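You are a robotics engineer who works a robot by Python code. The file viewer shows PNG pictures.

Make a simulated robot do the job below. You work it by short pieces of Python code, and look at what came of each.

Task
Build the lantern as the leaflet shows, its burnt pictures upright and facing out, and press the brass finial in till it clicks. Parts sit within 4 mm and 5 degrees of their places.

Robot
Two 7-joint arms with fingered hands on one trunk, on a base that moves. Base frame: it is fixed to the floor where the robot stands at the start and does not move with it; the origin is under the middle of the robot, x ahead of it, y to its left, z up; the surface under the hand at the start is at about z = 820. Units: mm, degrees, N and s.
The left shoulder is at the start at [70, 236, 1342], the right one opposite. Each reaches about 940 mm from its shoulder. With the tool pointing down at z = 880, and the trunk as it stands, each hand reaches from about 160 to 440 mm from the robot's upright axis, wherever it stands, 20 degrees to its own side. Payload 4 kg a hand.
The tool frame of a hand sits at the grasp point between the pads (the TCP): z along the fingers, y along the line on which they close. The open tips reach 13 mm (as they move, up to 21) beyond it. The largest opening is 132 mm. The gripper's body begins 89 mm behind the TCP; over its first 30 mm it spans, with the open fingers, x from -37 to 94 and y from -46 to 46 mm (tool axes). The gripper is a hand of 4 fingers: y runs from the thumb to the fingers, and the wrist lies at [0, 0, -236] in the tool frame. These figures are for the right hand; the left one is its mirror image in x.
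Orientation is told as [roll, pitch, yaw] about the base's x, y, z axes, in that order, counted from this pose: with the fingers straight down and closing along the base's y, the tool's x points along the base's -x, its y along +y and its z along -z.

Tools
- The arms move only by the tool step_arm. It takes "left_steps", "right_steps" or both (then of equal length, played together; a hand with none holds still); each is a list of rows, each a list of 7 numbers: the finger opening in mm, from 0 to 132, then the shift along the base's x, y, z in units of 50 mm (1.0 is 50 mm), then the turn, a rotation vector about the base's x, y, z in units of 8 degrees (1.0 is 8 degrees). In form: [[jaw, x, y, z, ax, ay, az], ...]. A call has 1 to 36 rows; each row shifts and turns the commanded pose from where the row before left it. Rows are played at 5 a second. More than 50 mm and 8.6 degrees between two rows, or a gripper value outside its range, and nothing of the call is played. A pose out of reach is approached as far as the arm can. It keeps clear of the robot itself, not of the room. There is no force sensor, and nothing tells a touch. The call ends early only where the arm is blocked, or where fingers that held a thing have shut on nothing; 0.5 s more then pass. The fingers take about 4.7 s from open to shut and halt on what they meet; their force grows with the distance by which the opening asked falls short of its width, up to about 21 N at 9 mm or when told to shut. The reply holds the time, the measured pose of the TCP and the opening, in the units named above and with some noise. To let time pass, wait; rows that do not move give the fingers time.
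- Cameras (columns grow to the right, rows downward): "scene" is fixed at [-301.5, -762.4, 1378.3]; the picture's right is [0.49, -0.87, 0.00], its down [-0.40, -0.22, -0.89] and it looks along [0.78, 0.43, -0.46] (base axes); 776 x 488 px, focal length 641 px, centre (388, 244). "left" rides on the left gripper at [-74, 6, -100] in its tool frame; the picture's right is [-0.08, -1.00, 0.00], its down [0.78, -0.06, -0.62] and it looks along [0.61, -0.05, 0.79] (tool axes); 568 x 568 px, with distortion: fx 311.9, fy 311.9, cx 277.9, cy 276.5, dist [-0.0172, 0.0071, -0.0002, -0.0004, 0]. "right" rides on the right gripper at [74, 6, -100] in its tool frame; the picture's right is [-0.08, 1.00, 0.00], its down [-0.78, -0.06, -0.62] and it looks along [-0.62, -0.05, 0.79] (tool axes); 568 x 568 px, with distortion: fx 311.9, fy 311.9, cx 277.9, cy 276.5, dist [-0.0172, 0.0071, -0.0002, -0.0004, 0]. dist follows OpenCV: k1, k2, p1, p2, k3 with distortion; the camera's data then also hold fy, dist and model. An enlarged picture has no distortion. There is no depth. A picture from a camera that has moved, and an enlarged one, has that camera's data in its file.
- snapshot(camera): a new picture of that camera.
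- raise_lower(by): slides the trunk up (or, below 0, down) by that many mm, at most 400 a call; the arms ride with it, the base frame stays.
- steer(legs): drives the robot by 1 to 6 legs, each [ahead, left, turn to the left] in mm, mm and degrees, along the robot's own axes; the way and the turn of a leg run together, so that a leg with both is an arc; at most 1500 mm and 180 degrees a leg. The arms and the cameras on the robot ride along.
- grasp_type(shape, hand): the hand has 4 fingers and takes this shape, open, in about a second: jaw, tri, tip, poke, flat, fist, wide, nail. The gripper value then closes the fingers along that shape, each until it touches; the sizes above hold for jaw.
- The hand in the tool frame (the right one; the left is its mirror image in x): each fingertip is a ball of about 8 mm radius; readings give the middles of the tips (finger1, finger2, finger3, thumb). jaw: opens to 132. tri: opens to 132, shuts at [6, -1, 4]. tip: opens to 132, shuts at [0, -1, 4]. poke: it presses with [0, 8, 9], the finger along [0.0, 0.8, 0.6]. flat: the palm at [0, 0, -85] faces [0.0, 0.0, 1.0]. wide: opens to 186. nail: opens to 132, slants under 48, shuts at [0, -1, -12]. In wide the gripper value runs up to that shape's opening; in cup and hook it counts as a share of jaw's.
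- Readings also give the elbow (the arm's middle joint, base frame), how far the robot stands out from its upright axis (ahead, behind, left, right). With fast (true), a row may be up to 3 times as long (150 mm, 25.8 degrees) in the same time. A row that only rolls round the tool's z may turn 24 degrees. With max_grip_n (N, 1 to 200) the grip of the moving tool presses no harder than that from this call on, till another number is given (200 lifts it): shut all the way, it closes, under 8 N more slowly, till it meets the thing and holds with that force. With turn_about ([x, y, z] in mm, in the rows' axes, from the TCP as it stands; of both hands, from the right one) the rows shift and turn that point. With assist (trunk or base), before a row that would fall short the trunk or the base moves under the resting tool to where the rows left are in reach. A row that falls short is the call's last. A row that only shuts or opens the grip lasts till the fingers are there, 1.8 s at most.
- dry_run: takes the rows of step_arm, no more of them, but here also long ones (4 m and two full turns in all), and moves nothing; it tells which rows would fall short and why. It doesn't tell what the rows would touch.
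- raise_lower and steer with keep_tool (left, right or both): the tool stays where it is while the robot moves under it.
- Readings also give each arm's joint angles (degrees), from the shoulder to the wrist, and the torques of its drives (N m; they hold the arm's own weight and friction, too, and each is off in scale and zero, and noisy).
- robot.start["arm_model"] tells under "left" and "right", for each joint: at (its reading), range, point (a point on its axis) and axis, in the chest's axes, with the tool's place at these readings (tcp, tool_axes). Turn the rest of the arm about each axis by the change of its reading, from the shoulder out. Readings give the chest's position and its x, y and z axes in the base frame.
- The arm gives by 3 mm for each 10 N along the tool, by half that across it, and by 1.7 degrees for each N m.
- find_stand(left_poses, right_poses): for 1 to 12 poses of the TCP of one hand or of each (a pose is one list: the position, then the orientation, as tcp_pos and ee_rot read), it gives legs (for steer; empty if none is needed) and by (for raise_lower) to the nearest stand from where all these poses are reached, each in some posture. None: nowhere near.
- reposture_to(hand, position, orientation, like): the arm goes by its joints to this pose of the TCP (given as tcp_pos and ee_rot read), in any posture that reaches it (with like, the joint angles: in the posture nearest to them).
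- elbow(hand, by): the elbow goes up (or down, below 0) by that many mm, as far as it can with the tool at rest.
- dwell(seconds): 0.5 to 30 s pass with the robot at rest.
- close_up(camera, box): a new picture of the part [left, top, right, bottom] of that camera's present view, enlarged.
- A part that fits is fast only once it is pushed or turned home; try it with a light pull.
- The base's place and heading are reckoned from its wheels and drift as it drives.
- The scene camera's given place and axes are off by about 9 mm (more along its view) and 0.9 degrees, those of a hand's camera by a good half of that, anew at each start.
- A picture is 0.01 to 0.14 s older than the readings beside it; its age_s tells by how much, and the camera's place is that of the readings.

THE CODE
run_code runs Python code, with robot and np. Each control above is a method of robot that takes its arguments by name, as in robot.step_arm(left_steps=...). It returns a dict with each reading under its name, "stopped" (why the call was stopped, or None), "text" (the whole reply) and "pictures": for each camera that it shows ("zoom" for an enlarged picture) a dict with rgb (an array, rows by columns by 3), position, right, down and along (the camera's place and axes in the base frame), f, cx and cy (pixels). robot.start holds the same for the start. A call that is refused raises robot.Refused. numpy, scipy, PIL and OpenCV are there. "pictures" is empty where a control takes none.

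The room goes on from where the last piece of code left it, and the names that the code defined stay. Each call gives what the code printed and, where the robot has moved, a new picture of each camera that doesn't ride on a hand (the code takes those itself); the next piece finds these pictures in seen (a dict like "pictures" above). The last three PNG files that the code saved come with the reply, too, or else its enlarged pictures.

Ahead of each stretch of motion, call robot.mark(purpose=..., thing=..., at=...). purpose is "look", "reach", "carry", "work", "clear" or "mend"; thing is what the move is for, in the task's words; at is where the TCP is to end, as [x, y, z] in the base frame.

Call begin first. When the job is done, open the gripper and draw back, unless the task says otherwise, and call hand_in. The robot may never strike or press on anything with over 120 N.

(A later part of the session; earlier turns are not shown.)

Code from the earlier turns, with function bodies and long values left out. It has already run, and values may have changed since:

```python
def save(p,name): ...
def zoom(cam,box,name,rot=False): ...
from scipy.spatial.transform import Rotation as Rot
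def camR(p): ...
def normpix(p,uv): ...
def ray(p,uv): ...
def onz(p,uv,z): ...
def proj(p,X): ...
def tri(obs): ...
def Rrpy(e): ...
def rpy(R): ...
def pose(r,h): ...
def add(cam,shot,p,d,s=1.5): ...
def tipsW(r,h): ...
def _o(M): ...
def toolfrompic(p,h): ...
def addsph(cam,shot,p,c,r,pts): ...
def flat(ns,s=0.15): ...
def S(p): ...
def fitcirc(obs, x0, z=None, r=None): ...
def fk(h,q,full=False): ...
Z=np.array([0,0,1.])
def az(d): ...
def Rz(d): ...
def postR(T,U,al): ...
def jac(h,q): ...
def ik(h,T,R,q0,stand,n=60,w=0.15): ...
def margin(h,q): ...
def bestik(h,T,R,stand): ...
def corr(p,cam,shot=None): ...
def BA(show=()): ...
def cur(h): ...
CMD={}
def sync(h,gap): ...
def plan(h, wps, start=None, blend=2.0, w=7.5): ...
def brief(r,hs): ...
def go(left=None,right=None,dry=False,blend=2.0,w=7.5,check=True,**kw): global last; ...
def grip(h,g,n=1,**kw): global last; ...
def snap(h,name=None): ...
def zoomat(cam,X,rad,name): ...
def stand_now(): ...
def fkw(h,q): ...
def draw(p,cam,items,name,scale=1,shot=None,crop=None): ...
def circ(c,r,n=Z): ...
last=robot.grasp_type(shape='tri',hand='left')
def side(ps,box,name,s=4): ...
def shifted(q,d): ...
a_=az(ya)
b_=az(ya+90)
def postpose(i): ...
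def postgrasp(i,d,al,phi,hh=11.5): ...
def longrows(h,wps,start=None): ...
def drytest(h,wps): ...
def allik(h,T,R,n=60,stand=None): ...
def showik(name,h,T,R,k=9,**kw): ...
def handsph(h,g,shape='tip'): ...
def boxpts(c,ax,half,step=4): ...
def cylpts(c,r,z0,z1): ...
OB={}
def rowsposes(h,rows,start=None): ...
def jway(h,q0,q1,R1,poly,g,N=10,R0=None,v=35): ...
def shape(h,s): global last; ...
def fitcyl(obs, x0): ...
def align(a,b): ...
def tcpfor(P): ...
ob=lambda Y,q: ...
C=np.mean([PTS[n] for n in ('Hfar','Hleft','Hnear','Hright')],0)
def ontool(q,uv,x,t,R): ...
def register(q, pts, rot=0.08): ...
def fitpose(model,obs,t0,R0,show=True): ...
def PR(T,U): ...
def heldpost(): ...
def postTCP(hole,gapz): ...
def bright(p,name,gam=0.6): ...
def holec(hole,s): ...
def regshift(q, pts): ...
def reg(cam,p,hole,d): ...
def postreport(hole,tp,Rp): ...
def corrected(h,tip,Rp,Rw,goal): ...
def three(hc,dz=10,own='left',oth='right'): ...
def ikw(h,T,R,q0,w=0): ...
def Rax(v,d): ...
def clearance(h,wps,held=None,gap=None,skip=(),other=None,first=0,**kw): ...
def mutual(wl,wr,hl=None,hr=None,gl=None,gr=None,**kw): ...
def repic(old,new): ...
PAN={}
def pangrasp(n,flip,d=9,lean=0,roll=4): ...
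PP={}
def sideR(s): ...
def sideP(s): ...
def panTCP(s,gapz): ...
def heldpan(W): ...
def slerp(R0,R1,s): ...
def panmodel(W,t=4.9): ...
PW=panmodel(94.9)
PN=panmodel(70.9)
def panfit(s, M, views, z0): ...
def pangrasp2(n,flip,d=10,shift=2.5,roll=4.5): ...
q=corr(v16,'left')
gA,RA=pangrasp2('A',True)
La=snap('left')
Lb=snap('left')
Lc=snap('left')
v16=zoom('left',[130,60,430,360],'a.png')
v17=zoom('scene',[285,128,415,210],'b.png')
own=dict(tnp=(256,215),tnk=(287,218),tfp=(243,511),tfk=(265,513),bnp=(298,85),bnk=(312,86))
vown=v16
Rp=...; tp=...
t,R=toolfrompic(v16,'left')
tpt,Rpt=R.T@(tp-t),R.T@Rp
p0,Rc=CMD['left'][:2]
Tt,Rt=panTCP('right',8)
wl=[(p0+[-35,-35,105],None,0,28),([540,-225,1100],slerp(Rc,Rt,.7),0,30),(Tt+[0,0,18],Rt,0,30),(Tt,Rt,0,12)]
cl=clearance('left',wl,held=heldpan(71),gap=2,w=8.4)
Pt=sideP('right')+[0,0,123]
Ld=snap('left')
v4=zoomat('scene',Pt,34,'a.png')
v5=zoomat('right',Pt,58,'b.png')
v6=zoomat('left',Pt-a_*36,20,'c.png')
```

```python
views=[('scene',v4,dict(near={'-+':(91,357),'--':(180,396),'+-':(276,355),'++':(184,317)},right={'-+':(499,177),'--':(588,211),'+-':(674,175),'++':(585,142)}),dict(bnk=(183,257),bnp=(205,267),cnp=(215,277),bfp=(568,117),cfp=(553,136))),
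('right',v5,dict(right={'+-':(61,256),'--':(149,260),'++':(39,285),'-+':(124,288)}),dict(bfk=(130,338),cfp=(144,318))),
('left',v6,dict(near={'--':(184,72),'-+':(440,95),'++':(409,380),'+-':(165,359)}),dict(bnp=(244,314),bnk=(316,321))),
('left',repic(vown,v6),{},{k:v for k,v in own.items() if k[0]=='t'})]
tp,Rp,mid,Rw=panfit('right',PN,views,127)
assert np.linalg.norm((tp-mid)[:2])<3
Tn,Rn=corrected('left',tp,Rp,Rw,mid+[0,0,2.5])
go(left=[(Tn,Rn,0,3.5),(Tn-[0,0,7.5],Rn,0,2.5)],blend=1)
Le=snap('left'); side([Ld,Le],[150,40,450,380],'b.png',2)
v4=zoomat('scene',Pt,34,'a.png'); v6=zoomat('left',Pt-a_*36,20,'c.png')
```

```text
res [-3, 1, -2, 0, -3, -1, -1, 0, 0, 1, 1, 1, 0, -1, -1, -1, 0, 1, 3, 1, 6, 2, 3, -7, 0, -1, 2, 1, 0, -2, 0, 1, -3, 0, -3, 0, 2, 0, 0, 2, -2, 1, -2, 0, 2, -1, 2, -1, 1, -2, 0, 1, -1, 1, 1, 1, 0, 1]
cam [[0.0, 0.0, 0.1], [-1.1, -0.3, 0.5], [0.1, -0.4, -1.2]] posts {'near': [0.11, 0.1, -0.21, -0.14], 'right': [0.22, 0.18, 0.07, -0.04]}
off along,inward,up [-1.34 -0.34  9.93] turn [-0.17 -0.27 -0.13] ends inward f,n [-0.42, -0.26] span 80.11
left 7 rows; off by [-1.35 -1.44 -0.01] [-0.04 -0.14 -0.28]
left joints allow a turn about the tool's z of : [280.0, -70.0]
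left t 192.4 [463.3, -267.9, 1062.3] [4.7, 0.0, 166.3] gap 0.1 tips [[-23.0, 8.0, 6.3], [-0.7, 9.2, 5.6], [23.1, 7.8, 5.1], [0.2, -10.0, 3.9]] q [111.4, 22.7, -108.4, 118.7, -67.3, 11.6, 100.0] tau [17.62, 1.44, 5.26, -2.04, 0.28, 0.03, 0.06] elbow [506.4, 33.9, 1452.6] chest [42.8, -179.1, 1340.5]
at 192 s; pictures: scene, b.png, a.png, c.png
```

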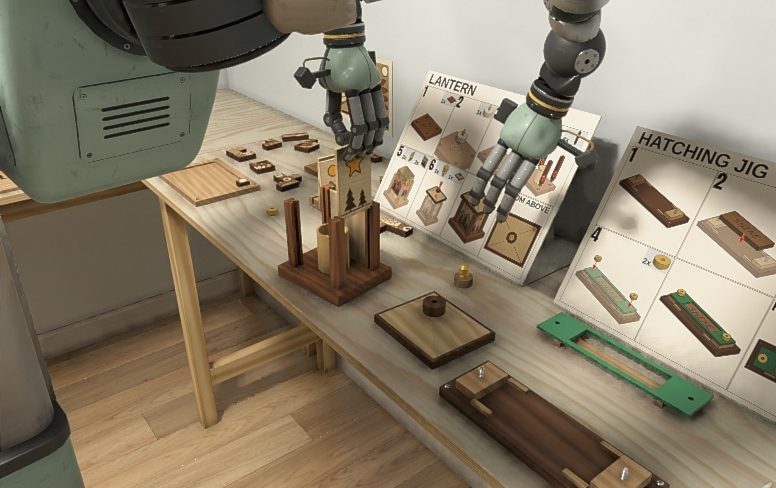

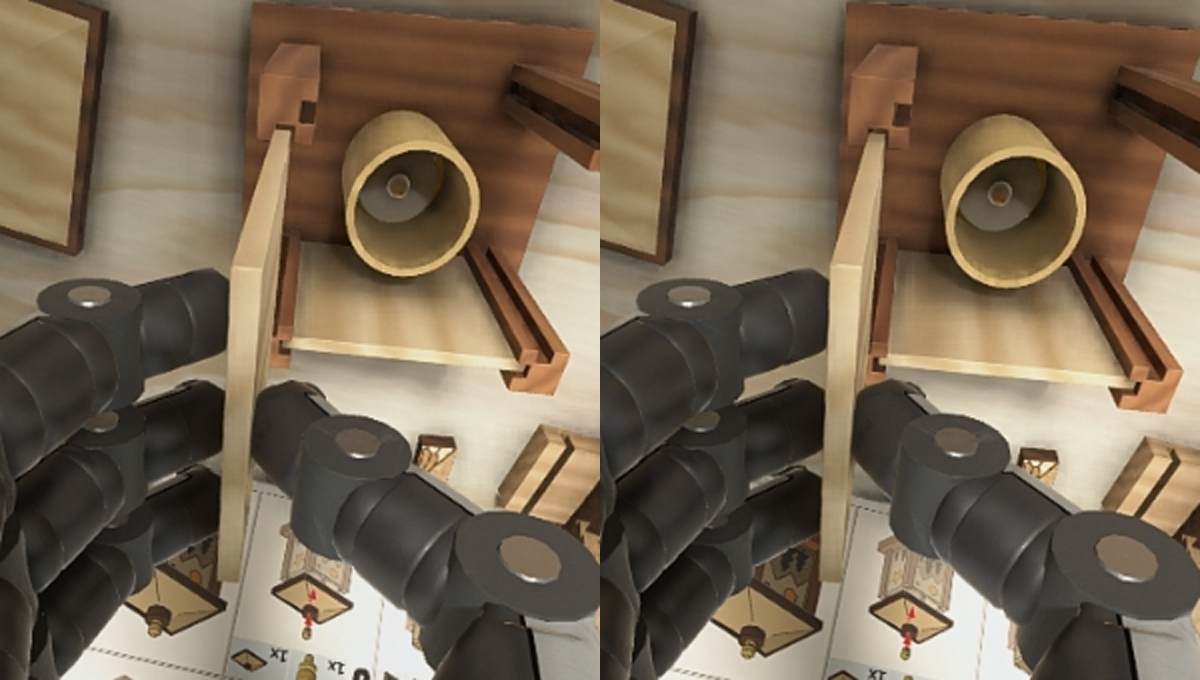

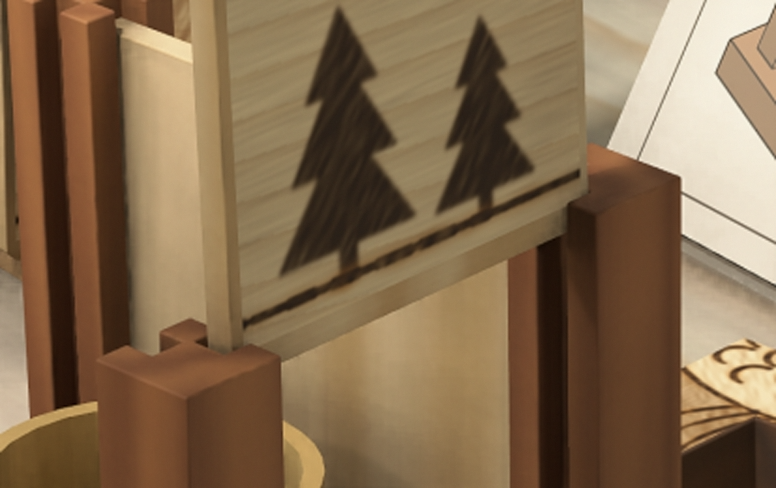

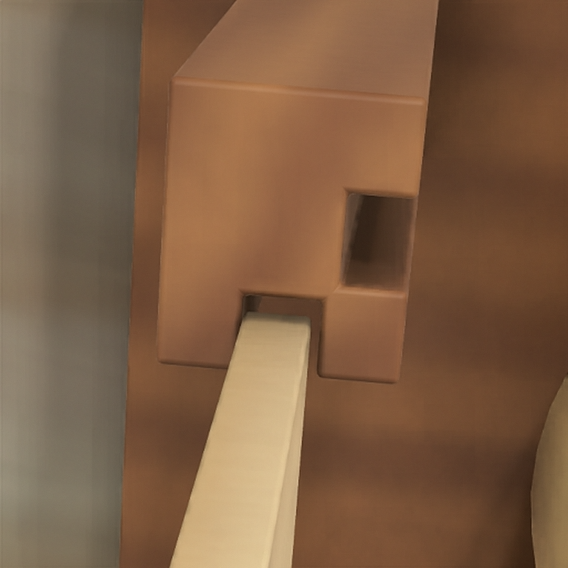

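```python
p0=CMD['left'][0]; dl=1.1*b_-1.0*a_
go(left=[(p0+dl-[0,0,12],None,0,10),(p0+dl-[0,0,95],None,0,14),(p0+dl-[0,0,115.5],None,0,6)],blend=1.5)
Lf=snap('left'); side([Le,Lf],[150,40,450,380],'c.png',2)
v4=zoomat('scene',C+[0,0,65],90,'a.png'); v5=zoomat('right',sideP('right')+[0,0,65],90,'b.png')
```

```text
left 13 rows; off by [-1.42 -1.63  0.29] [-0.07 -0.24 -0.28]
left joints allow a turn about the tool's z of : [280.0, -80.0]
left t 195.3 [462.5, -266.8, 947.1] [4.7, 0.1, 166.3] gap 0.1 tips [[-23.0, 8.0, 6.3], [-0.7, 9.2, 5.6], [23.1, 7.8, 5.1], [0.2, -10.0, 3.9]] q [98.8, 19.9, -116.2, 113.3, -60.8, -2.0, 95.3] tau [16.68, 1.24, 4.76, 0.04, 0.12, 0.28, 0.02] elbow [522.9, 10.5, 1379.7] chest [42.7, -179.1, 1340.8]
at 195 s; pictures: scene, c.png, a.png, b.png
```

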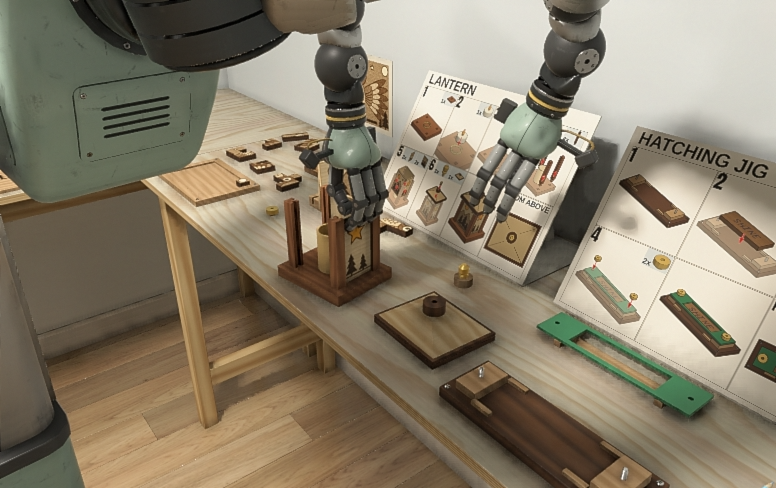

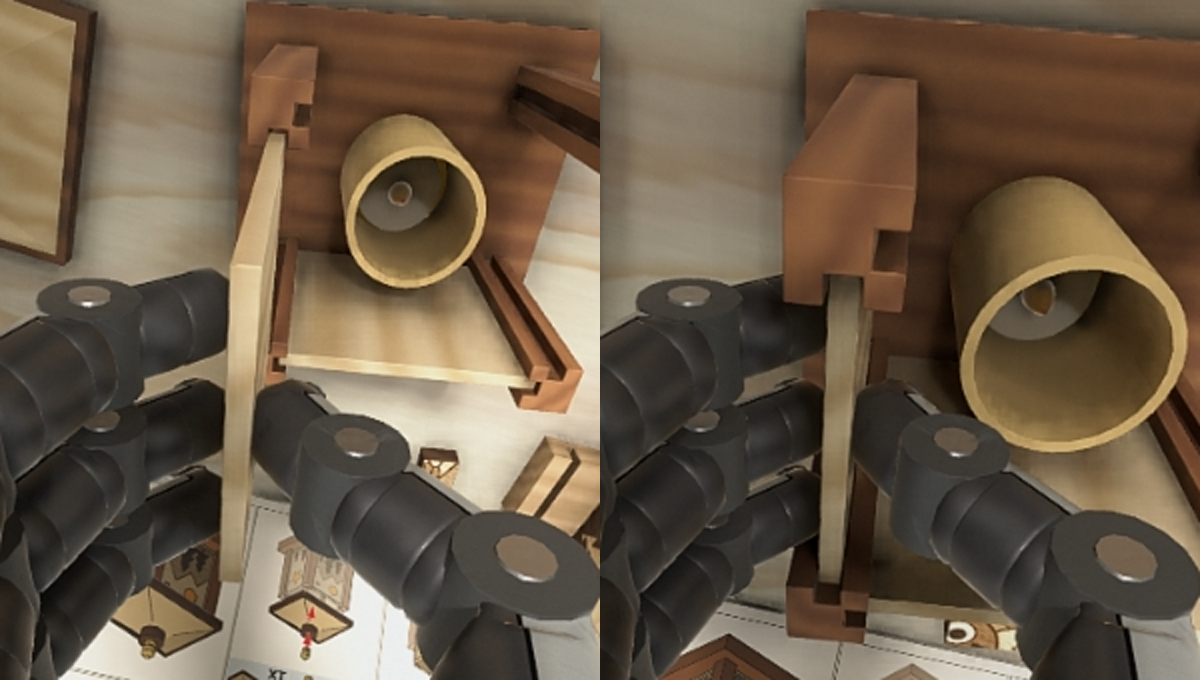

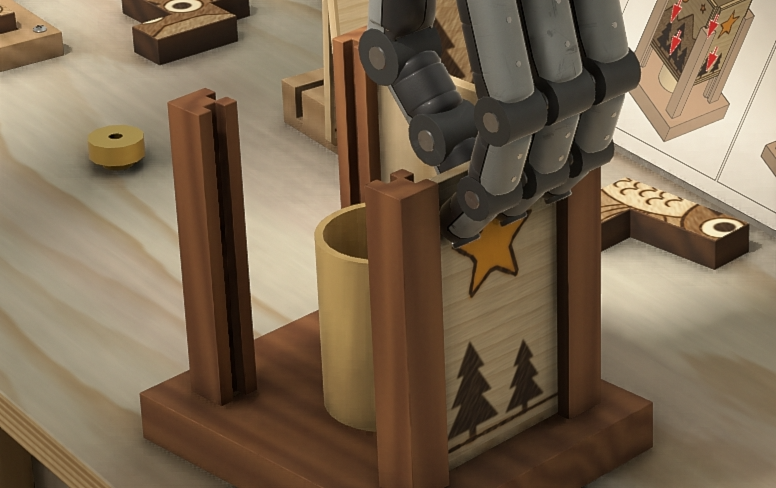

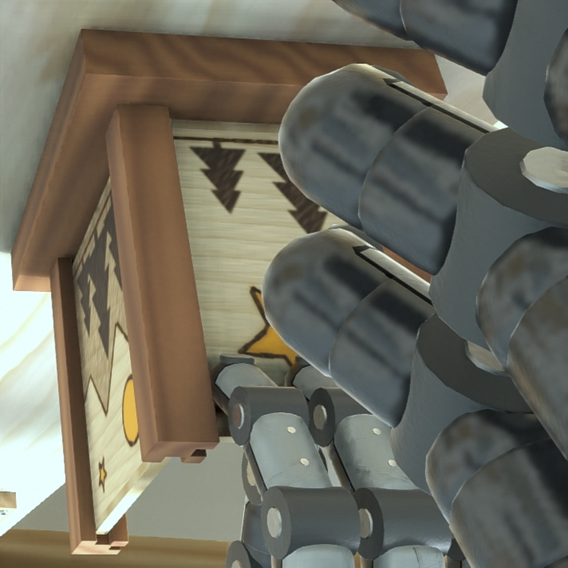

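```python
OB['panRight']=boxpts(sideP('right')+[0,0,58.5],sideR('right'),np.array([35,2.5,58.5]),4)
gB,RB=pangrasp2('B',True,shift=6.5); print(gB,rpy(RB)); yB=RB[:,1]*[1,1,0]
sync('left',0); p0,Rc=CMD['left'][:2]
robot.mark(purpose='clear',thing='panel',at=(p0+[0,0,45]).tolist())
grip('left',18)
robot.mark(purpose='reach',thing='panel',at=gB.tolist())
go(left=[(p0+[0,0,52],None,18,20),(gB+[-30,-25,55],RB,10,30),(gB-yB*3+[0,0,30],RB,10,20)],w=8.4)
v16=zoom('left',[130,0,470,340],'a.png')
v17=zoom('scene',[296,125,372,188],'b.png')
```

```text
[690.8  -93.01 936.34] [  2.94   0.   157.57]
left joints allow a turn about the tool's z of : [280.0, -80.0]
left t 196.6 [463.0, -267.4, 946.2] [4.7, 0.0, 166.3] gap 17.1 tips [[-22.8, 16.6, 5.9], [-0.1, 17.3, 6.8], [23.1, 16.7, 5.4], [-0.4, -19.1, 4.3]] q [98.7, 19.9, -116.2, 113.3, -60.8, -2.1, 95.3] tau [18.62, 0.86, 5.91, -0.47, 0.14, 0.05, 0.07] elbow [524.3, 8.5, 1378.8] chest [42.8, -179.1, 1340.7]
left 16 rows; off by [-1.94  0.85 -0.14] [-0.04 -0.2   0.43]
left joints allow a turn about the tool's z of : [220.0, -140.0]
left t 200.6 [690.0, -89.4, 966.2] [2.9, 0.2, 158.0] gap 10.4 tips [[-23.4, 12.9, 5.5], [-0.3, 12.9, 5.4], [22.7, 13.5, 4.7], [0.2, -15.6, 2.7]] q [103.6, 37.5, -125.5, 83.8, -61.8, 15.5, 42.5] tau [21.08, -1.0, 5.56, -1.57, 0.07, 0.02, 0.11] elbow [507.8, 120.9, 1391.4] chest [44.4, -177.9, 1341.9]
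at 201 s; pictures: scene, a.png, b.png
```

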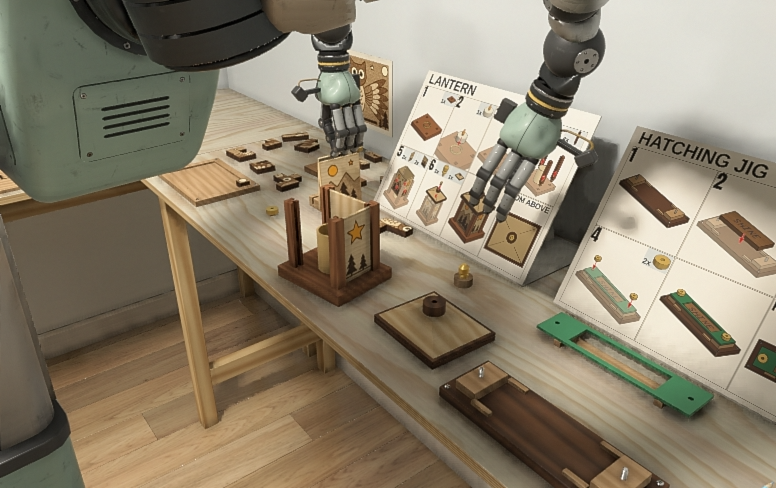

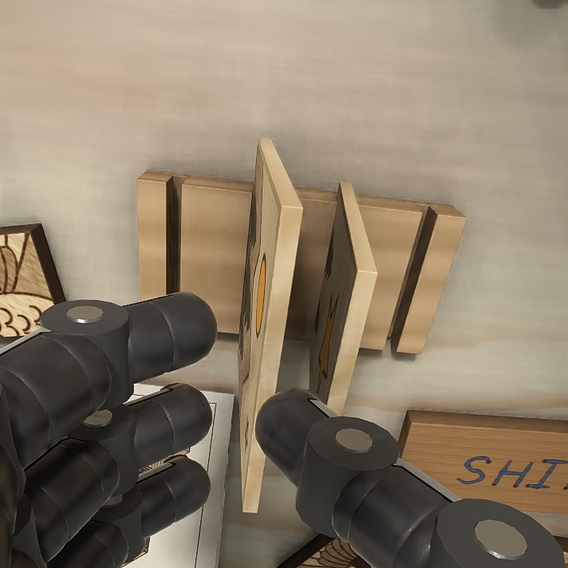

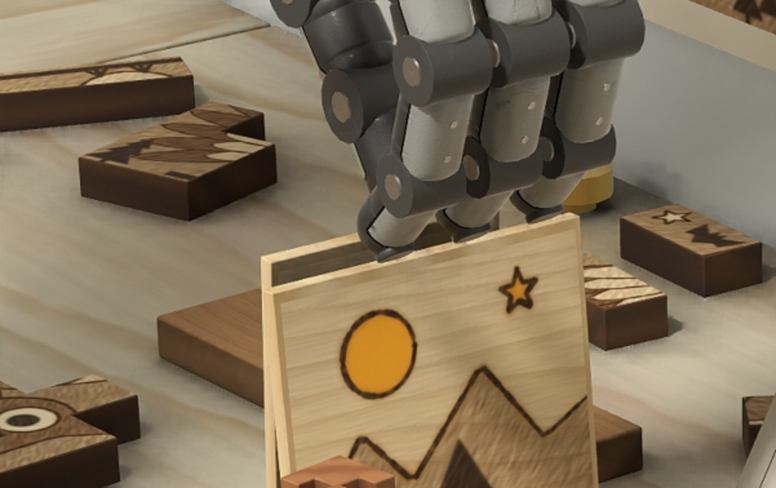

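```python
q=corr(v16,'left')
PP['B']=fitpose(PW,[(q,dict(tnp=(280,205),tnk=(303,207),tfp=(242,512),tfk=(257,513),bnp=(258,138),bnk=(271,138))),(S(v17),dict(tnk=(262,288),tnp=(271,293),tfp=(579,215)))],*PP['B'])
PP['C']=fitpose(PN,[(q,dict(tnp=(356,271),tnk=(378,273),bnp=(339,181),bnk=(351,182))),(S(v17),dict(tnk=(261,256),tnp=(270,261)))],*PP['C'])
t,R=toolfrompic(v16,'left'); print(t,last['left_tcp_pos'])
for n in 'BC':
    tt=PP[n][0]+PP[n][1][:,2]*117; print(n,tt,Rot.from_matrix(PP[n][1]).as_euler('xyz',degrees=True),'in tool',R.T@(tt-t))
o=fitpose(PW,[(q,dict(tnp=(280,205),tnk=(303,207),tfp=(242,512),tfk=(257,513),bnp=(258,138),bnk=(271,138)))],*PP['B']); print('own only',o[0]+o[1][:,2]*117,Rot.from_matrix(o[1]).as_euler('xyz',degrees=True))
print('slot',np.linalg.norm(onz(q,(166,179),848)-onz(q,(183,180),848)))
```

```text
res [[1.8, -1.9], [0.7, -1.7], [0.7, 0.1], [0.3, -0.1], [0.5, -1.5], [-0.2, -0.1], [3.3, 0.7], [4.6, -0.4], [4.7, -2.0]]
res [[1.8, -1.5], [0.6, -1.7], [-0.0, 0.0], [-0.0, -0.0], [3.2, -1.0], [5.2, 0.0]]
[692.84 -89.23 965.49] [690.0, -89.4, 966.2]
B [697.03 -82.64 941.59] [ -4.34  -0.27 -23.11] in tool [ 1.38 -8.92 23.47]
C [705.62 -63.01 941.81] [  3.07  -0.31 -20.54] in tool [  1.96 -30.3   22.13]
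res [[0.6, -0.1], [-0.6, 0.1], [0.3, 0.2], [-0.2, -0.1], [0.4, -0.7], [-0.3, 0.6]]
own only [697.37 -82.98 941.23] [ -4.24  -0.19 -23.07]
slot 6.48508557189249
at 201 s; pictures: none, as the robot has not moved
```

```python
PP['B']=o
gB,RB=pangrasp2('B',True,shift=11.5); yB=RB[:,1]*[1,1,0]; yB/=np.linalg.norm(yB); CMD['left']=[t,cur('left')[1],10]
tt=o[0]+o[1][:,2]*117; th=gB+RB@np.array([0.2,-15.6,2.9])-tt; s1,h1=th@yB,th[2]; print(s1,h1,rpy(RB))
W=lambda s,h:gB+yB*(s-s1)+[0,0,h-h1]
go(left=[(W(-10.2,7.0),RB,10,9),(W(-6.3,3),RB,10,5),(W(-4,-2),RB,10,5),(gB,RB,10,6)],blend=0.8)
La=snap('left'); side([La],[150,40,450,380],'c.png',2)
v17=zoom('scene',[296,125,372,188],'b.png')
```

```text
-3.1119497266818232 -9.162099038324982 [  2.58   0.   156.93]
left 6 rows; off by [-0.67 -0.36 -1.36] [-0.06 -0.08  0.07]
left joints allow a turn about the tool's z of : [220.0, -140.0]
left t 202.1 [691.9, -94.7, 934.3] [2.6, 0.1, 157.0] gap 10.4 tips [[-23.4, 12.9, 5.5], [-0.3, 12.9, 5.4], [22.7, 13.5, 4.7], [0.2, -15.6, 2.7]] q [100.0, 35.7, -125.7, 81.5, -59.5, 14.0, 41.6] tau [20.98, -0.19, 4.84, -1.24, 0.08, 0.01, 0.09] elbow [516.9, 109.0, 1375.4] chest [44.5, -177.9, 1341.9]
at 202 s; pictures: scene, c.png, b.png
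```

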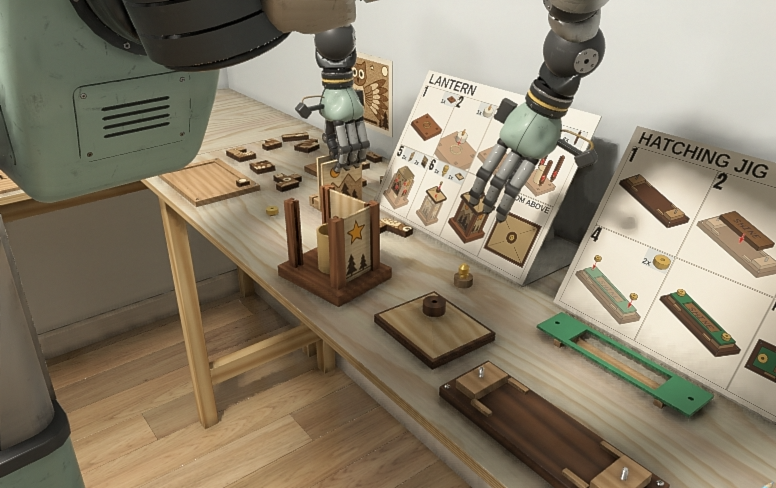

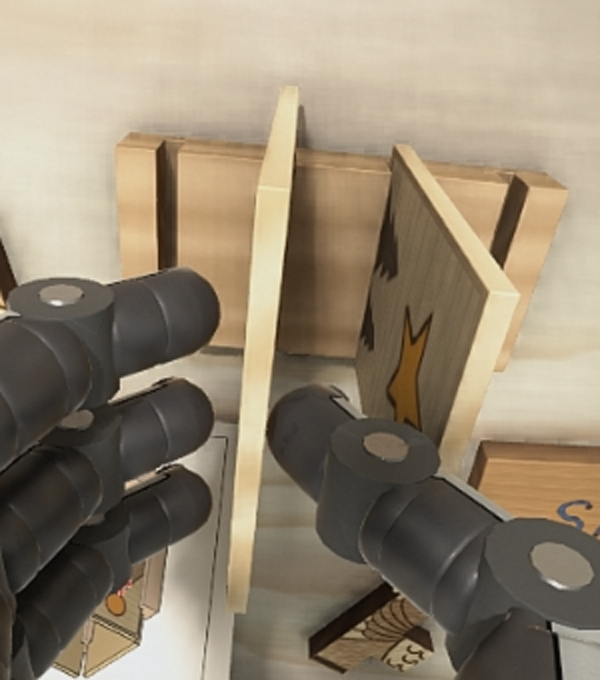

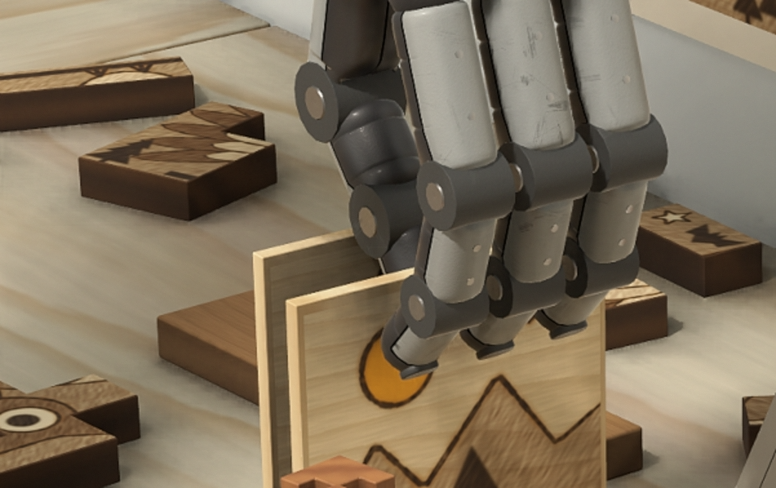

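```python
grip('left',0,max_grip_n=8)
Lb=snap('left')
robot.mark(purpose='carry',thing='panel',at=(sideP('front')+[0,0,110]).tolist())
go(left=[(gB+yB*1.3+[0,0,38],None,0,9)],blend=1.2)
Lc=snap('left'); side([Lb,Lc],[150,40,450,380],'c.png',2)
v16=zoom('left',[130,60,430,360],'a.png')
v17=zoom('scene',[285,128,415,210],'b.png')
```

```text
left joints allow a turn about the tool's z of : [220.0, -140.0]
left t 203.4 [691.9, -94.7, 934.3] [2.6, 0.1, 157.0] gap 2.1 tips [[-23.8, 7.9, 4.8], [0.4, 8.2, 4.5], [23.6, 8.0, 4.4], [1.1, -11.3, 3.5]] q [100.0, 35.8, -125.7, 81.5, -59.5, 14.0, 41.6] tau [21.06, -0.03, 4.78, -1.28, 0.03, 0.1, 0.07] elbow [516.9, 109.0, 1375.4] chest [44.5, -177.9, 1341.9]
left 6 rows; off by [-1.86 -1.26  0.04] [-0.06 -0.08  0.07]
left joints allow a turn about the tool's z of : [220.0, -140.0]
left t 204.9 [690.2, -96.8, 973.7] [2.6, 0.1, 157.0] gap 2.1 tips [[-23.8, 7.9, 4.8], [0.4, 8.2, 4.5], [23.6, 8.0, 4.4], [1.1, -11.3, 3.5]] q [103.8, 36.8, -124.1, 83.8, -63.3, 15.4, 42.1] tau [21.24, -0.87, 5.74, -2.23, -0.03, 0.15, 0.08] elbow [510.2, 112.6, 1393.3] chest [44.4, -177.9, 1341.9]
at 205 s; pictures: scene, c.png, a.png, b.png
```

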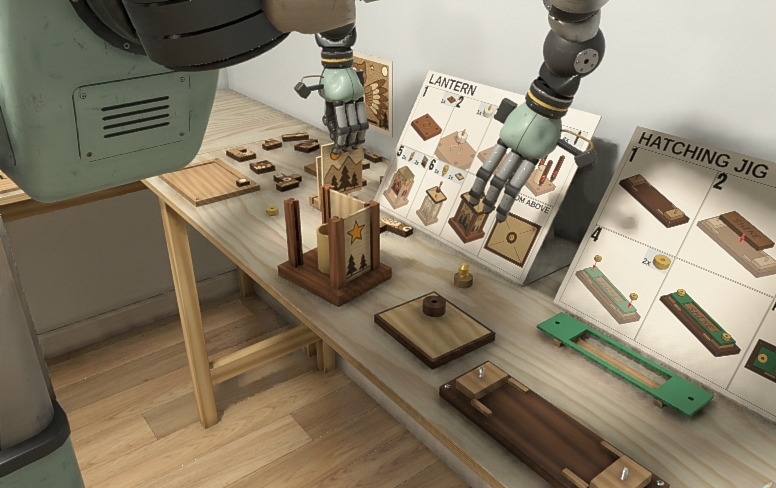

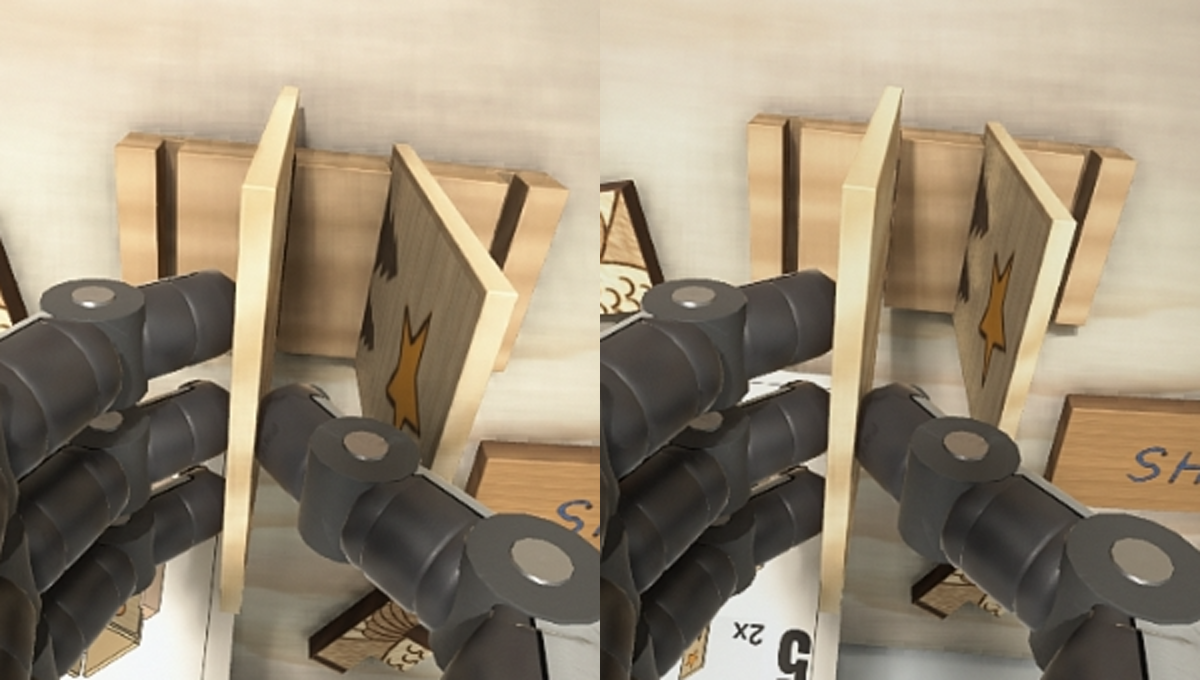

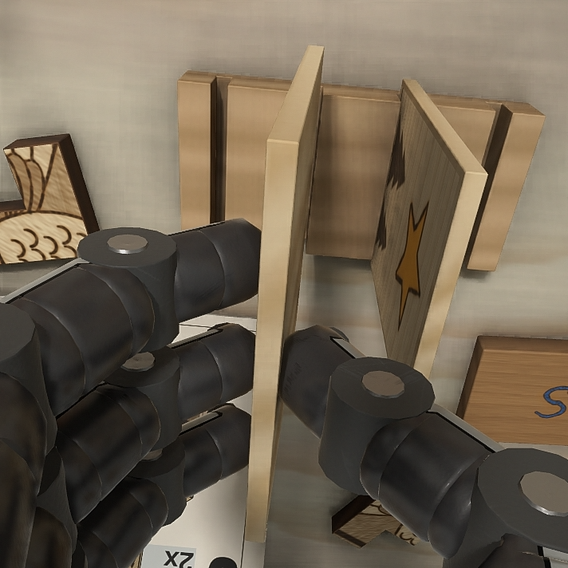

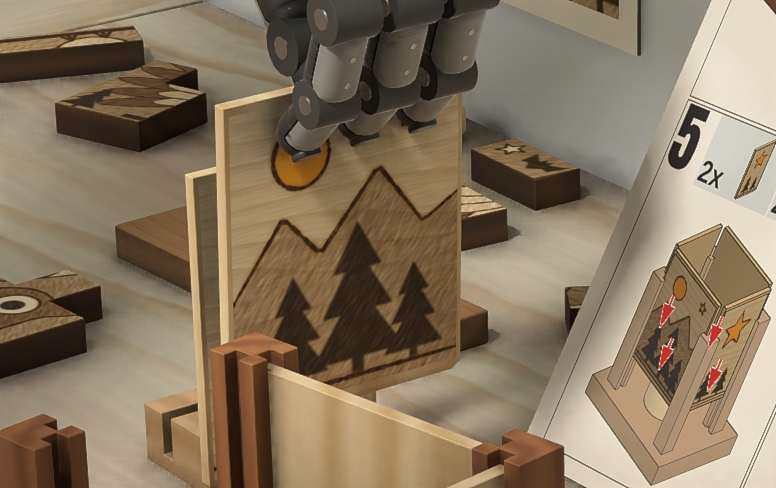

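```python
own=dict(tnp=(266,139),tnk=(300,142),tfp=(245,541),tfk=(265,543),bnp=(309,45),bnk=(324,46)); vown=v16
tp,Rp=fitpose(PW,[(corr(v16,'left'),own),(S(v17),dict(tnk=(214,104),tnp=(223,108),bfp=(460,360)))],PP['B'][0]+[0,0,38],Rz(-23))
print(tp,Rot.from_matrix(Rp).as_euler('xyz',degrees=True))
PP['C']=fitpose(PN,[(corr(v16,'left'),dict(tnp=(464,171),tnk=(487,174),bnp=(403,80),bnk=(416,81))),(S(v17),dict(tnk=(185,173),tnp=(193,177)))],*PP['C']); print(PP['C'][0],Rot.from_matrix(PP['C'][1]).as_euler('xyz',degrees=True))
t,R=toolfrompic(v16,'left'); tpt,Rpt=R.T@(tp-t),R.T@Rp; print(tpt,tpt+Rpt[:,2]*107)
OB['rack']=boxpts(PP['C'][0]+PP['C'][1][:,2]*58.5,PP['C'][1],np.array([35,2.5,58.5]),4)
sync('left',0); p0,Rc=CMD['left'][:2]; Tt,Rt=panTCP('front',8); print(Tt,rpy(Rt))
wl=[(p0+[-30,-15,105],None,0,28),([530,-170,1100],slerp(Rc,Rt,.6),0,30),(Tt+[0,0,18],Rt,0,30),(Tt,Rt,0,12)]
cl=clearance('left',wl,held=heldpan(95),gap=2,w=8.4)
assert cl['rack']>8 and cl['panBack']>8 and cl['postF']>8
go(left=wl,w=8.4)
Pt=sideP('front')+[0,0,123]
Ld=snap('left')
v4=zoomat('scene',Pt,38,'a.png'); v5=zoomat('left',Pt-b_*48,22,'b.png'); v6=zoomat('left',Pt+b_*48,20,'c.png')
```

```text
res [[1.2, -0.7], [-0.8, -0.5], [0.8, -1.1], [0.0, -0.7], [-0.2, -0.5], [0.9, 0.1], [2.9, -1.6], [2.2, -0.9], [3.1, -1.0]]
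[693.88 -90.9  863.22] [  2.84  -0.22 -22.62]
res [[0.9, -0.4], [0.2, -1.0], [-0.1, -0.2], [0.1, 0.2], [2.2, -0.2], [1.8, -0.2]]
[708.21 -58.76 825.01] [  0.17  -0.42 -23.66]
[ -1.   -11.66 110.17] [-1.07 -1.11  3.7 ]
[ 432.9  -207.13 1078.49] [ 5.66 -0.04 76.62]
left 18 rows; clearance {'rack': (29.6, 1, [36, -12, 108]), 'leaflet': (52.1, 1, [44, -12, 108]), 'shade': (57.3, 18, [-5, -11, 108]), 'postR': (42.1, 13, [44, -12, 108]), 'postN': (6.0, 18, [44, -12, 108]), 'postL': (6.0, 18, [-46, -11, 108]), 'postF': (26.4, 11, [3, -11, 108]), 'panBack': (29.7, 12, [20, -12, 108]), 'panRight': (10.5, 18, [44, -12, 108]), 'table': (47.0, 1, [-46, -11, 108])}
left 18 rows; off by [-0.4   0.73 -1.79] [ 0.12  0.22 -0.02]
left joints allow a turn about the tool's z of : [190.0, -160.0]
left t 209.5 [432.5, -206.4, 1076.7] [5.9, -0.1, 76.6] gap 2.1 tips [[-23.8, 7.9, 4.8], [0.4, 8.2, 4.5], [23.6, 8.0, 4.4], [1.1, -11.3, 3.5]] q [119.1, 26.1, -113.6, 126.4, -65.4, 20.7, 12.9] tau [15.95, 1.19, 4.74, -1.63, 0.04, 0.15, 0.07] elbow [491.2, 56.8, 1486.9] chest [42.0, -178.0, 1341.9]
at 210 s; pictures: scene, a.png, b.png, c.png
```

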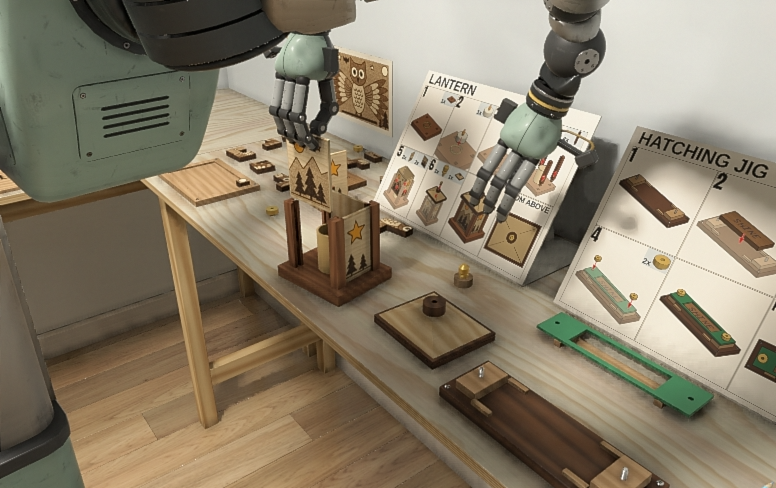

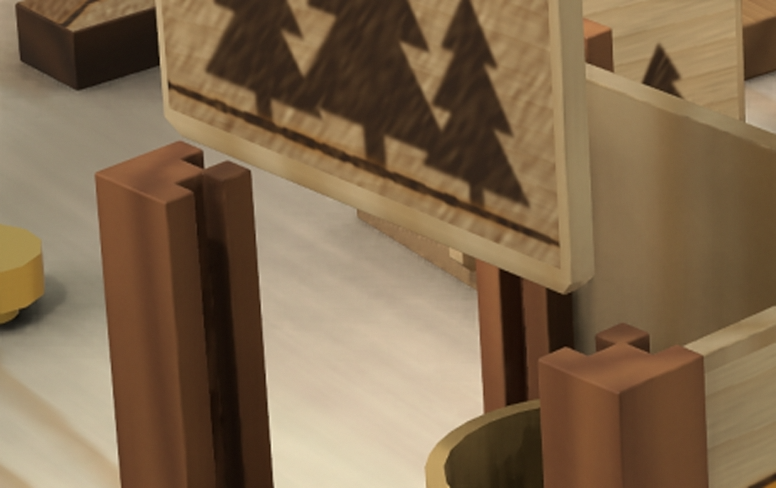

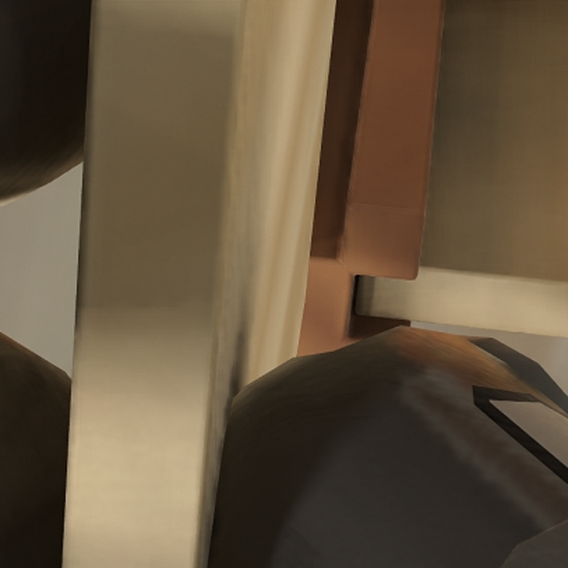

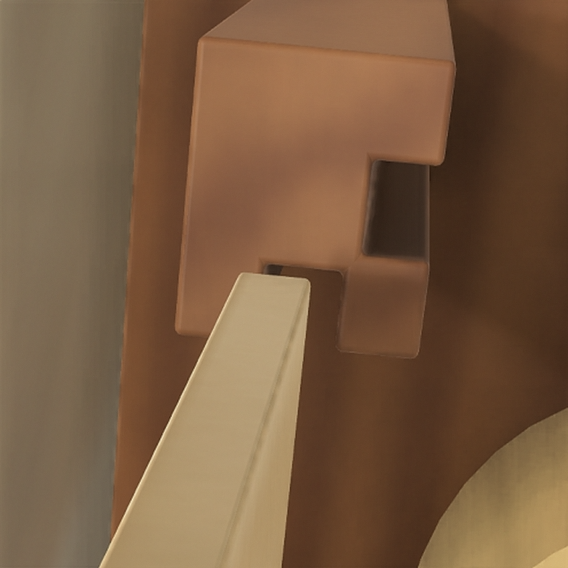

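```python
views=[('scene',v4,dict(left={'-+':(94,174),'--':(165,205),'+-':(251,168),'++':(183,141)},near={'-+':(538,358),'--':(618,394),'+-':(704,356),'++':(622,323)}),dict(bnp=(164,115),cnp=(183,137),cfp=(563,295),bfp=(574,284),bfk=(594,275))),
('left',v5,dict(near={'++':(426,208)}),{}),
('left',v6,dict(left={'-+':(198,37),'++':(456,62),'+-':(419,359),'--':(174,333)}),dict(bnp=(240,271),bnk=(311,279))),
('left',repic(vown,v6),{},{k:v for k,v in own.items() if k[0]=='t'})]
tp,Rp,mid,Rw=panfit('front',PW,views,127)
assert np.linalg.norm((tp-mid)[:2])<4
Tn,Rn=corrected('left',tp,Rp,Rw,mid+[0,0,2.3])
go(left=[(Tn,Rn,0,3.5)],blend=1)
v4=zoomat('scene',Pt,38,'a.png'); v5=zoomat('left',Pt-b_*48,22,'b.png'); v6=zoomat('left',Pt+b_*48,20,'c.png')
```

```text
res [1, -1, 2, -2, 1, 2, -2, -1, -1, 1, 0, -1, 0, 0, 1, -1, -1, 1, -3, 0, 0, 0, -2, 0, 2, -1, 0, 0, 1, 1, -2, 1, -4, -2, 2, -1, 1, 1, 1, 0, 1, 0, -1, 0, 1, 2, 0, 2]
cam [[0.0, 0.0, 0.0], [-1.2, -0.5, 1.3], [0.0, -0.0, -0.0]] posts {'left': [0.18, -0.02, -0.0, -0.36], 'near': [0.25, -0.03, -0.1, -0.34]}
off along,inward,up [-1.17 -1.57  8.82] turn [ 0.04  0.12 -0.04] ends inward f,n [-1.6, -1.54] span 104.01
left 3 rows; off by [-1.18  0.81 -0.88] [ 0.23  0.16 -0.06]
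left joints allow a turn about the tool's z of : [190.0, -160.0]
left t 210.6 [433.1, -207.6, 1071.1] [5.9, -0.1, 76.6] gap 2.1 tips [[-23.8, 7.9, 4.8], [0.4, 8.2, 4.5], [23.6, 8.0, 4.4], [1.1, -11.3, 3.5]] q [118.2, 25.7, -114.1, 125.8, -65.2, 19.8, 12.5] tau [16.36, 0.41, 4.45, -1.79, 0.01, 0.15, 0.13] elbow [493.0, 55.3, 1483.9] chest [41.9, -177.9, 1341.9]
at 211 s; pictures: scene, a.png, b.png, c.png
```

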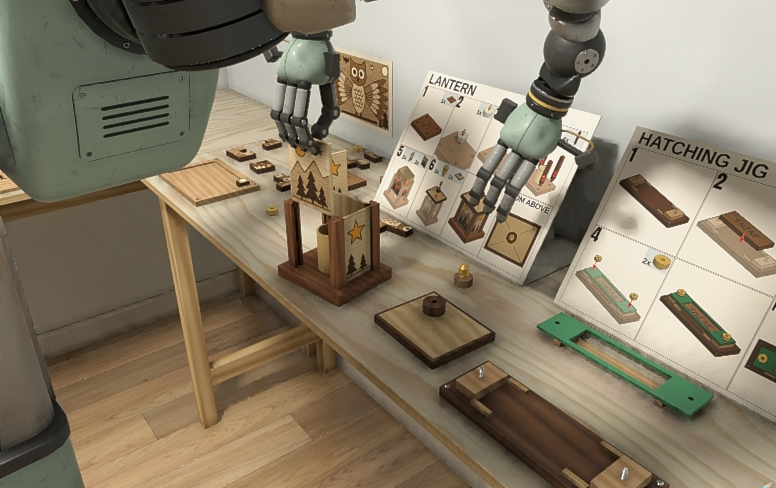

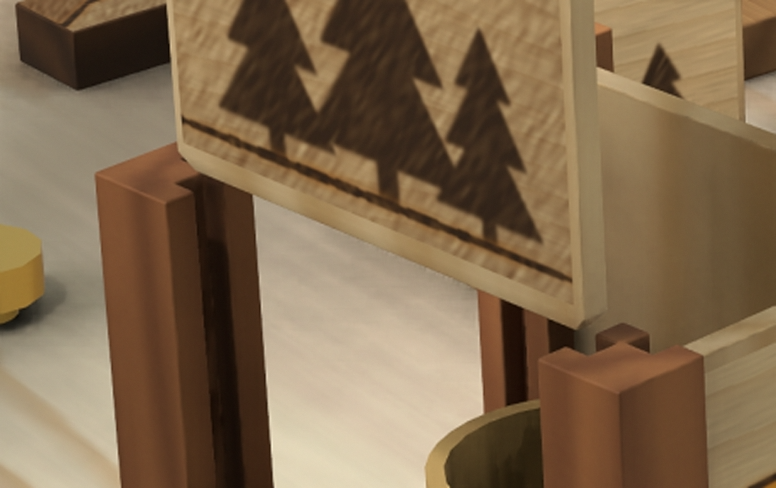

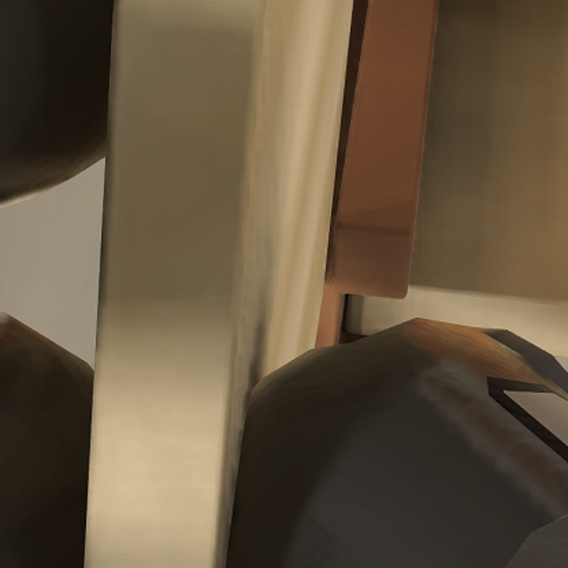

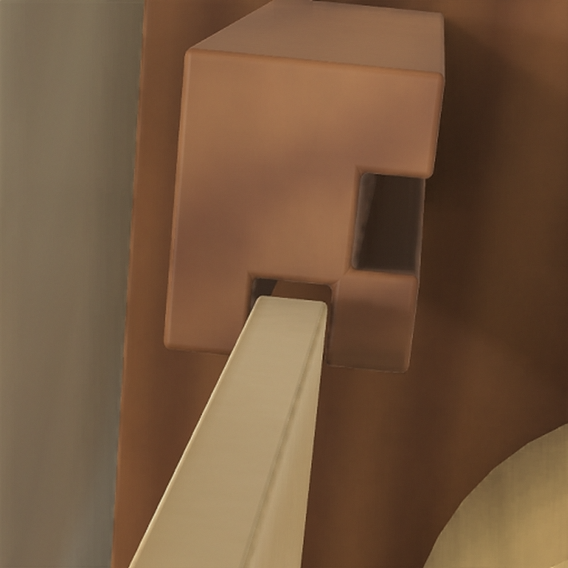

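```python
views=[('scene',v4,dict(left={'-+':(94,174),'--':(165,205)},near={'-+':(538,358),'--':(618,394),'+-':(704,356),'++':(622,323)}),dict(bnp=(178,151),cnp=(196,173),cfp=(576,331),bfp=(586,320),bfk=(606,311))),
('left',v5,dict(near={'++':(416,230)}),{}),
('left',v6,dict(left={'-+':(185,48),'++':(445,74),'+-':(408,374),'--':(163,349)}),dict(bnp=(258,294),bnk=(328,301))),
('left',repic(vown,v6),{},{k:v for k,v in own.items() if k[0]=='t'})]
tp,Rp,mid,Rw=panfit('front',PW,views,123)
dl=(mid-tp)*[1,1,0]; assert np.linalg.norm(dl)<1.5
p0=CMD['left'][0]; hz=tp[2]-mid[2]
go(left=[(p0+dl-[0,0,1],None,0,1.5),(p0+dl-[0,0,hz+7],None,0,3.5)],blend=1)
Le=snap('left'); side([Ld,Le],[150,40,450,380],'b.png',2)
v4=zoomat('scene',Pt,38,'a.png')
```

```text
res [0, -1, 0, -1, -1, 1, 0, -1, 0, 0, 1, -1, 0, 1, -1, 0, 0, 0, -1, 1, 2, 0, 0, 0, 2, 2, -2, 1, -2, -3, 2, -2, 1, 0, 0, 0, 1, 0, -1, 0, 0, 2, 0, 3]
cam [[0.0, 0.0, 0.0], [-0.5, 0.3, -0.4], [0.0, 0.0, 0.0]] posts {'left': [0.01, 0.09, -0.05, -0.28], 'near': [0.11, -0.19, -0.01, -0.31]}
off along,inward,up [-0.3   0.17  2.44] turn [-0.03  0.01 -0.17] ends inward f,n [0.03, 0.31] span 104.28
left 5 rows; off by [-1.46  0.37 -0.03] [ 0.33  0.13 -0.06]
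left joints allow a turn about the tool's z of : [190.0, -160.0]
left t 211.9 [432.6, -208.3, 1062.5] [5.9, -0.2, 76.6] gap 2.1 tips [[-23.8, 7.9, 4.8], [0.4, 8.2, 4.5], [23.6, 8.0, 4.4], [1.1, -11.3, 3.5]] q [117.2, 25.4, -114.6, 125.5, -64.9, 18.5, 12.5] tau [15.88, 0.92, 4.55, -1.37, 0.08, 0.11, 0.17] elbow [498.9, 49.2, 1480.3] chest [42.0, -178.1, 1341.9]
at 212 s; pictures: scene, b.png, a.png
```

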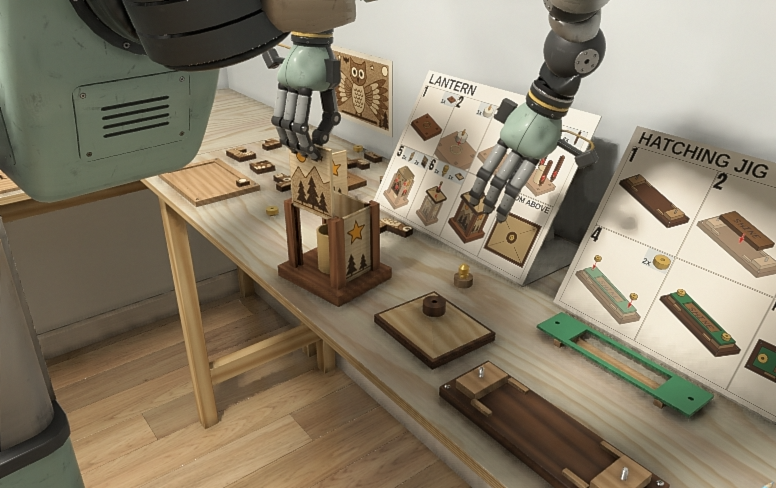

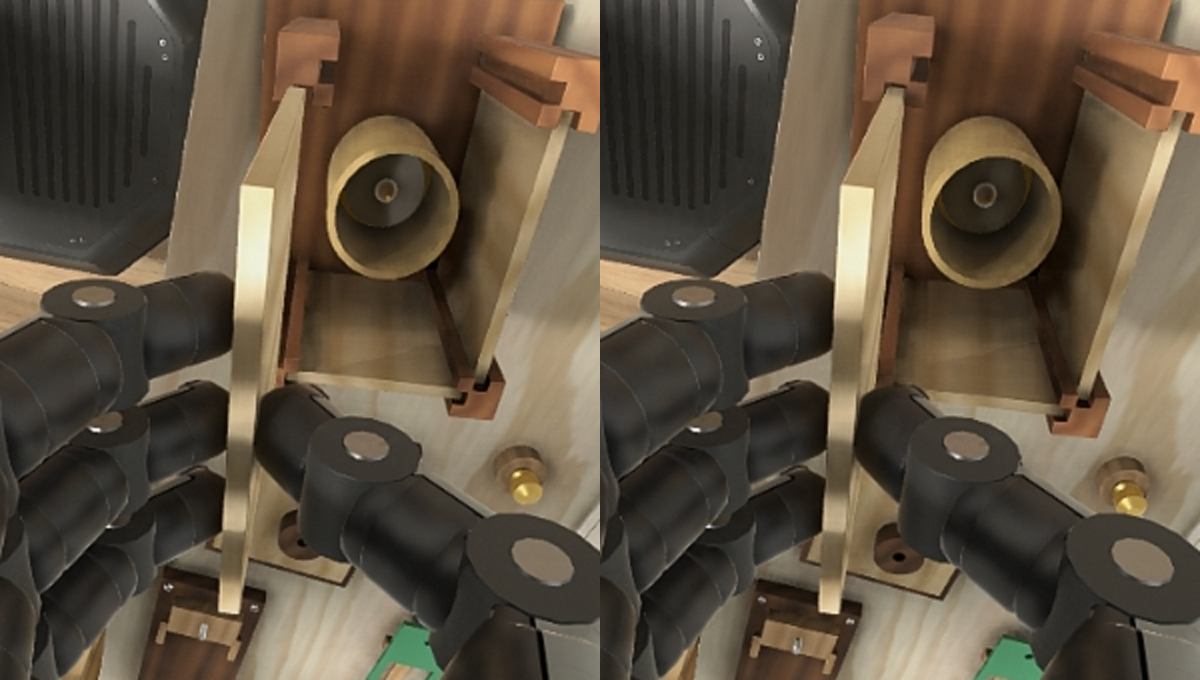

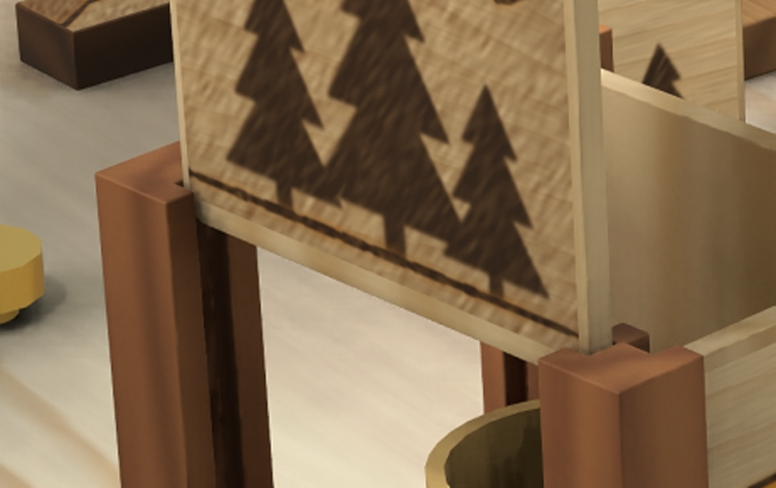

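```python
p0=CMD['left'][0]
go(left=[(p0-[0,0,101],None,0,14),(p0-[0,0,113.6],None,0,6)],blend=1.5)
Lf=snap('left'); side([Le,Lf],[150,40,450,380],'c.png',2)
v4=zoomat('scene',C+[0,0,55],95,'a.png')
```

```text
left 11 rows; off by [-0.66 -0.23 -0.03] [-0.11  0.03 -0.06]
left joints allow a turn about the tool's z of : [180.0, -170.0]
left t 214.3 [433.4, -208.9, 948.9] [5.7, 0.2, 76.6] gap 2.1 tips [[-23.8, 7.9, 4.8], [0.4, 8.2, 4.5], [23.6, 8.0, 4.4], [1.1, -11.3, 3.5]] q [103.9, 21.9, -122.5, 119.9, -59.1, 3.6, 8.4] tau [17.85, 1.25, 4.73, 0.46, -0.1, 0.15, 0.0] elbow [518.7, 24.7, 1405.9] chest [42.1, -178.2, 1341.4]
at 214 s; pictures: scene, c.png, a.png
```

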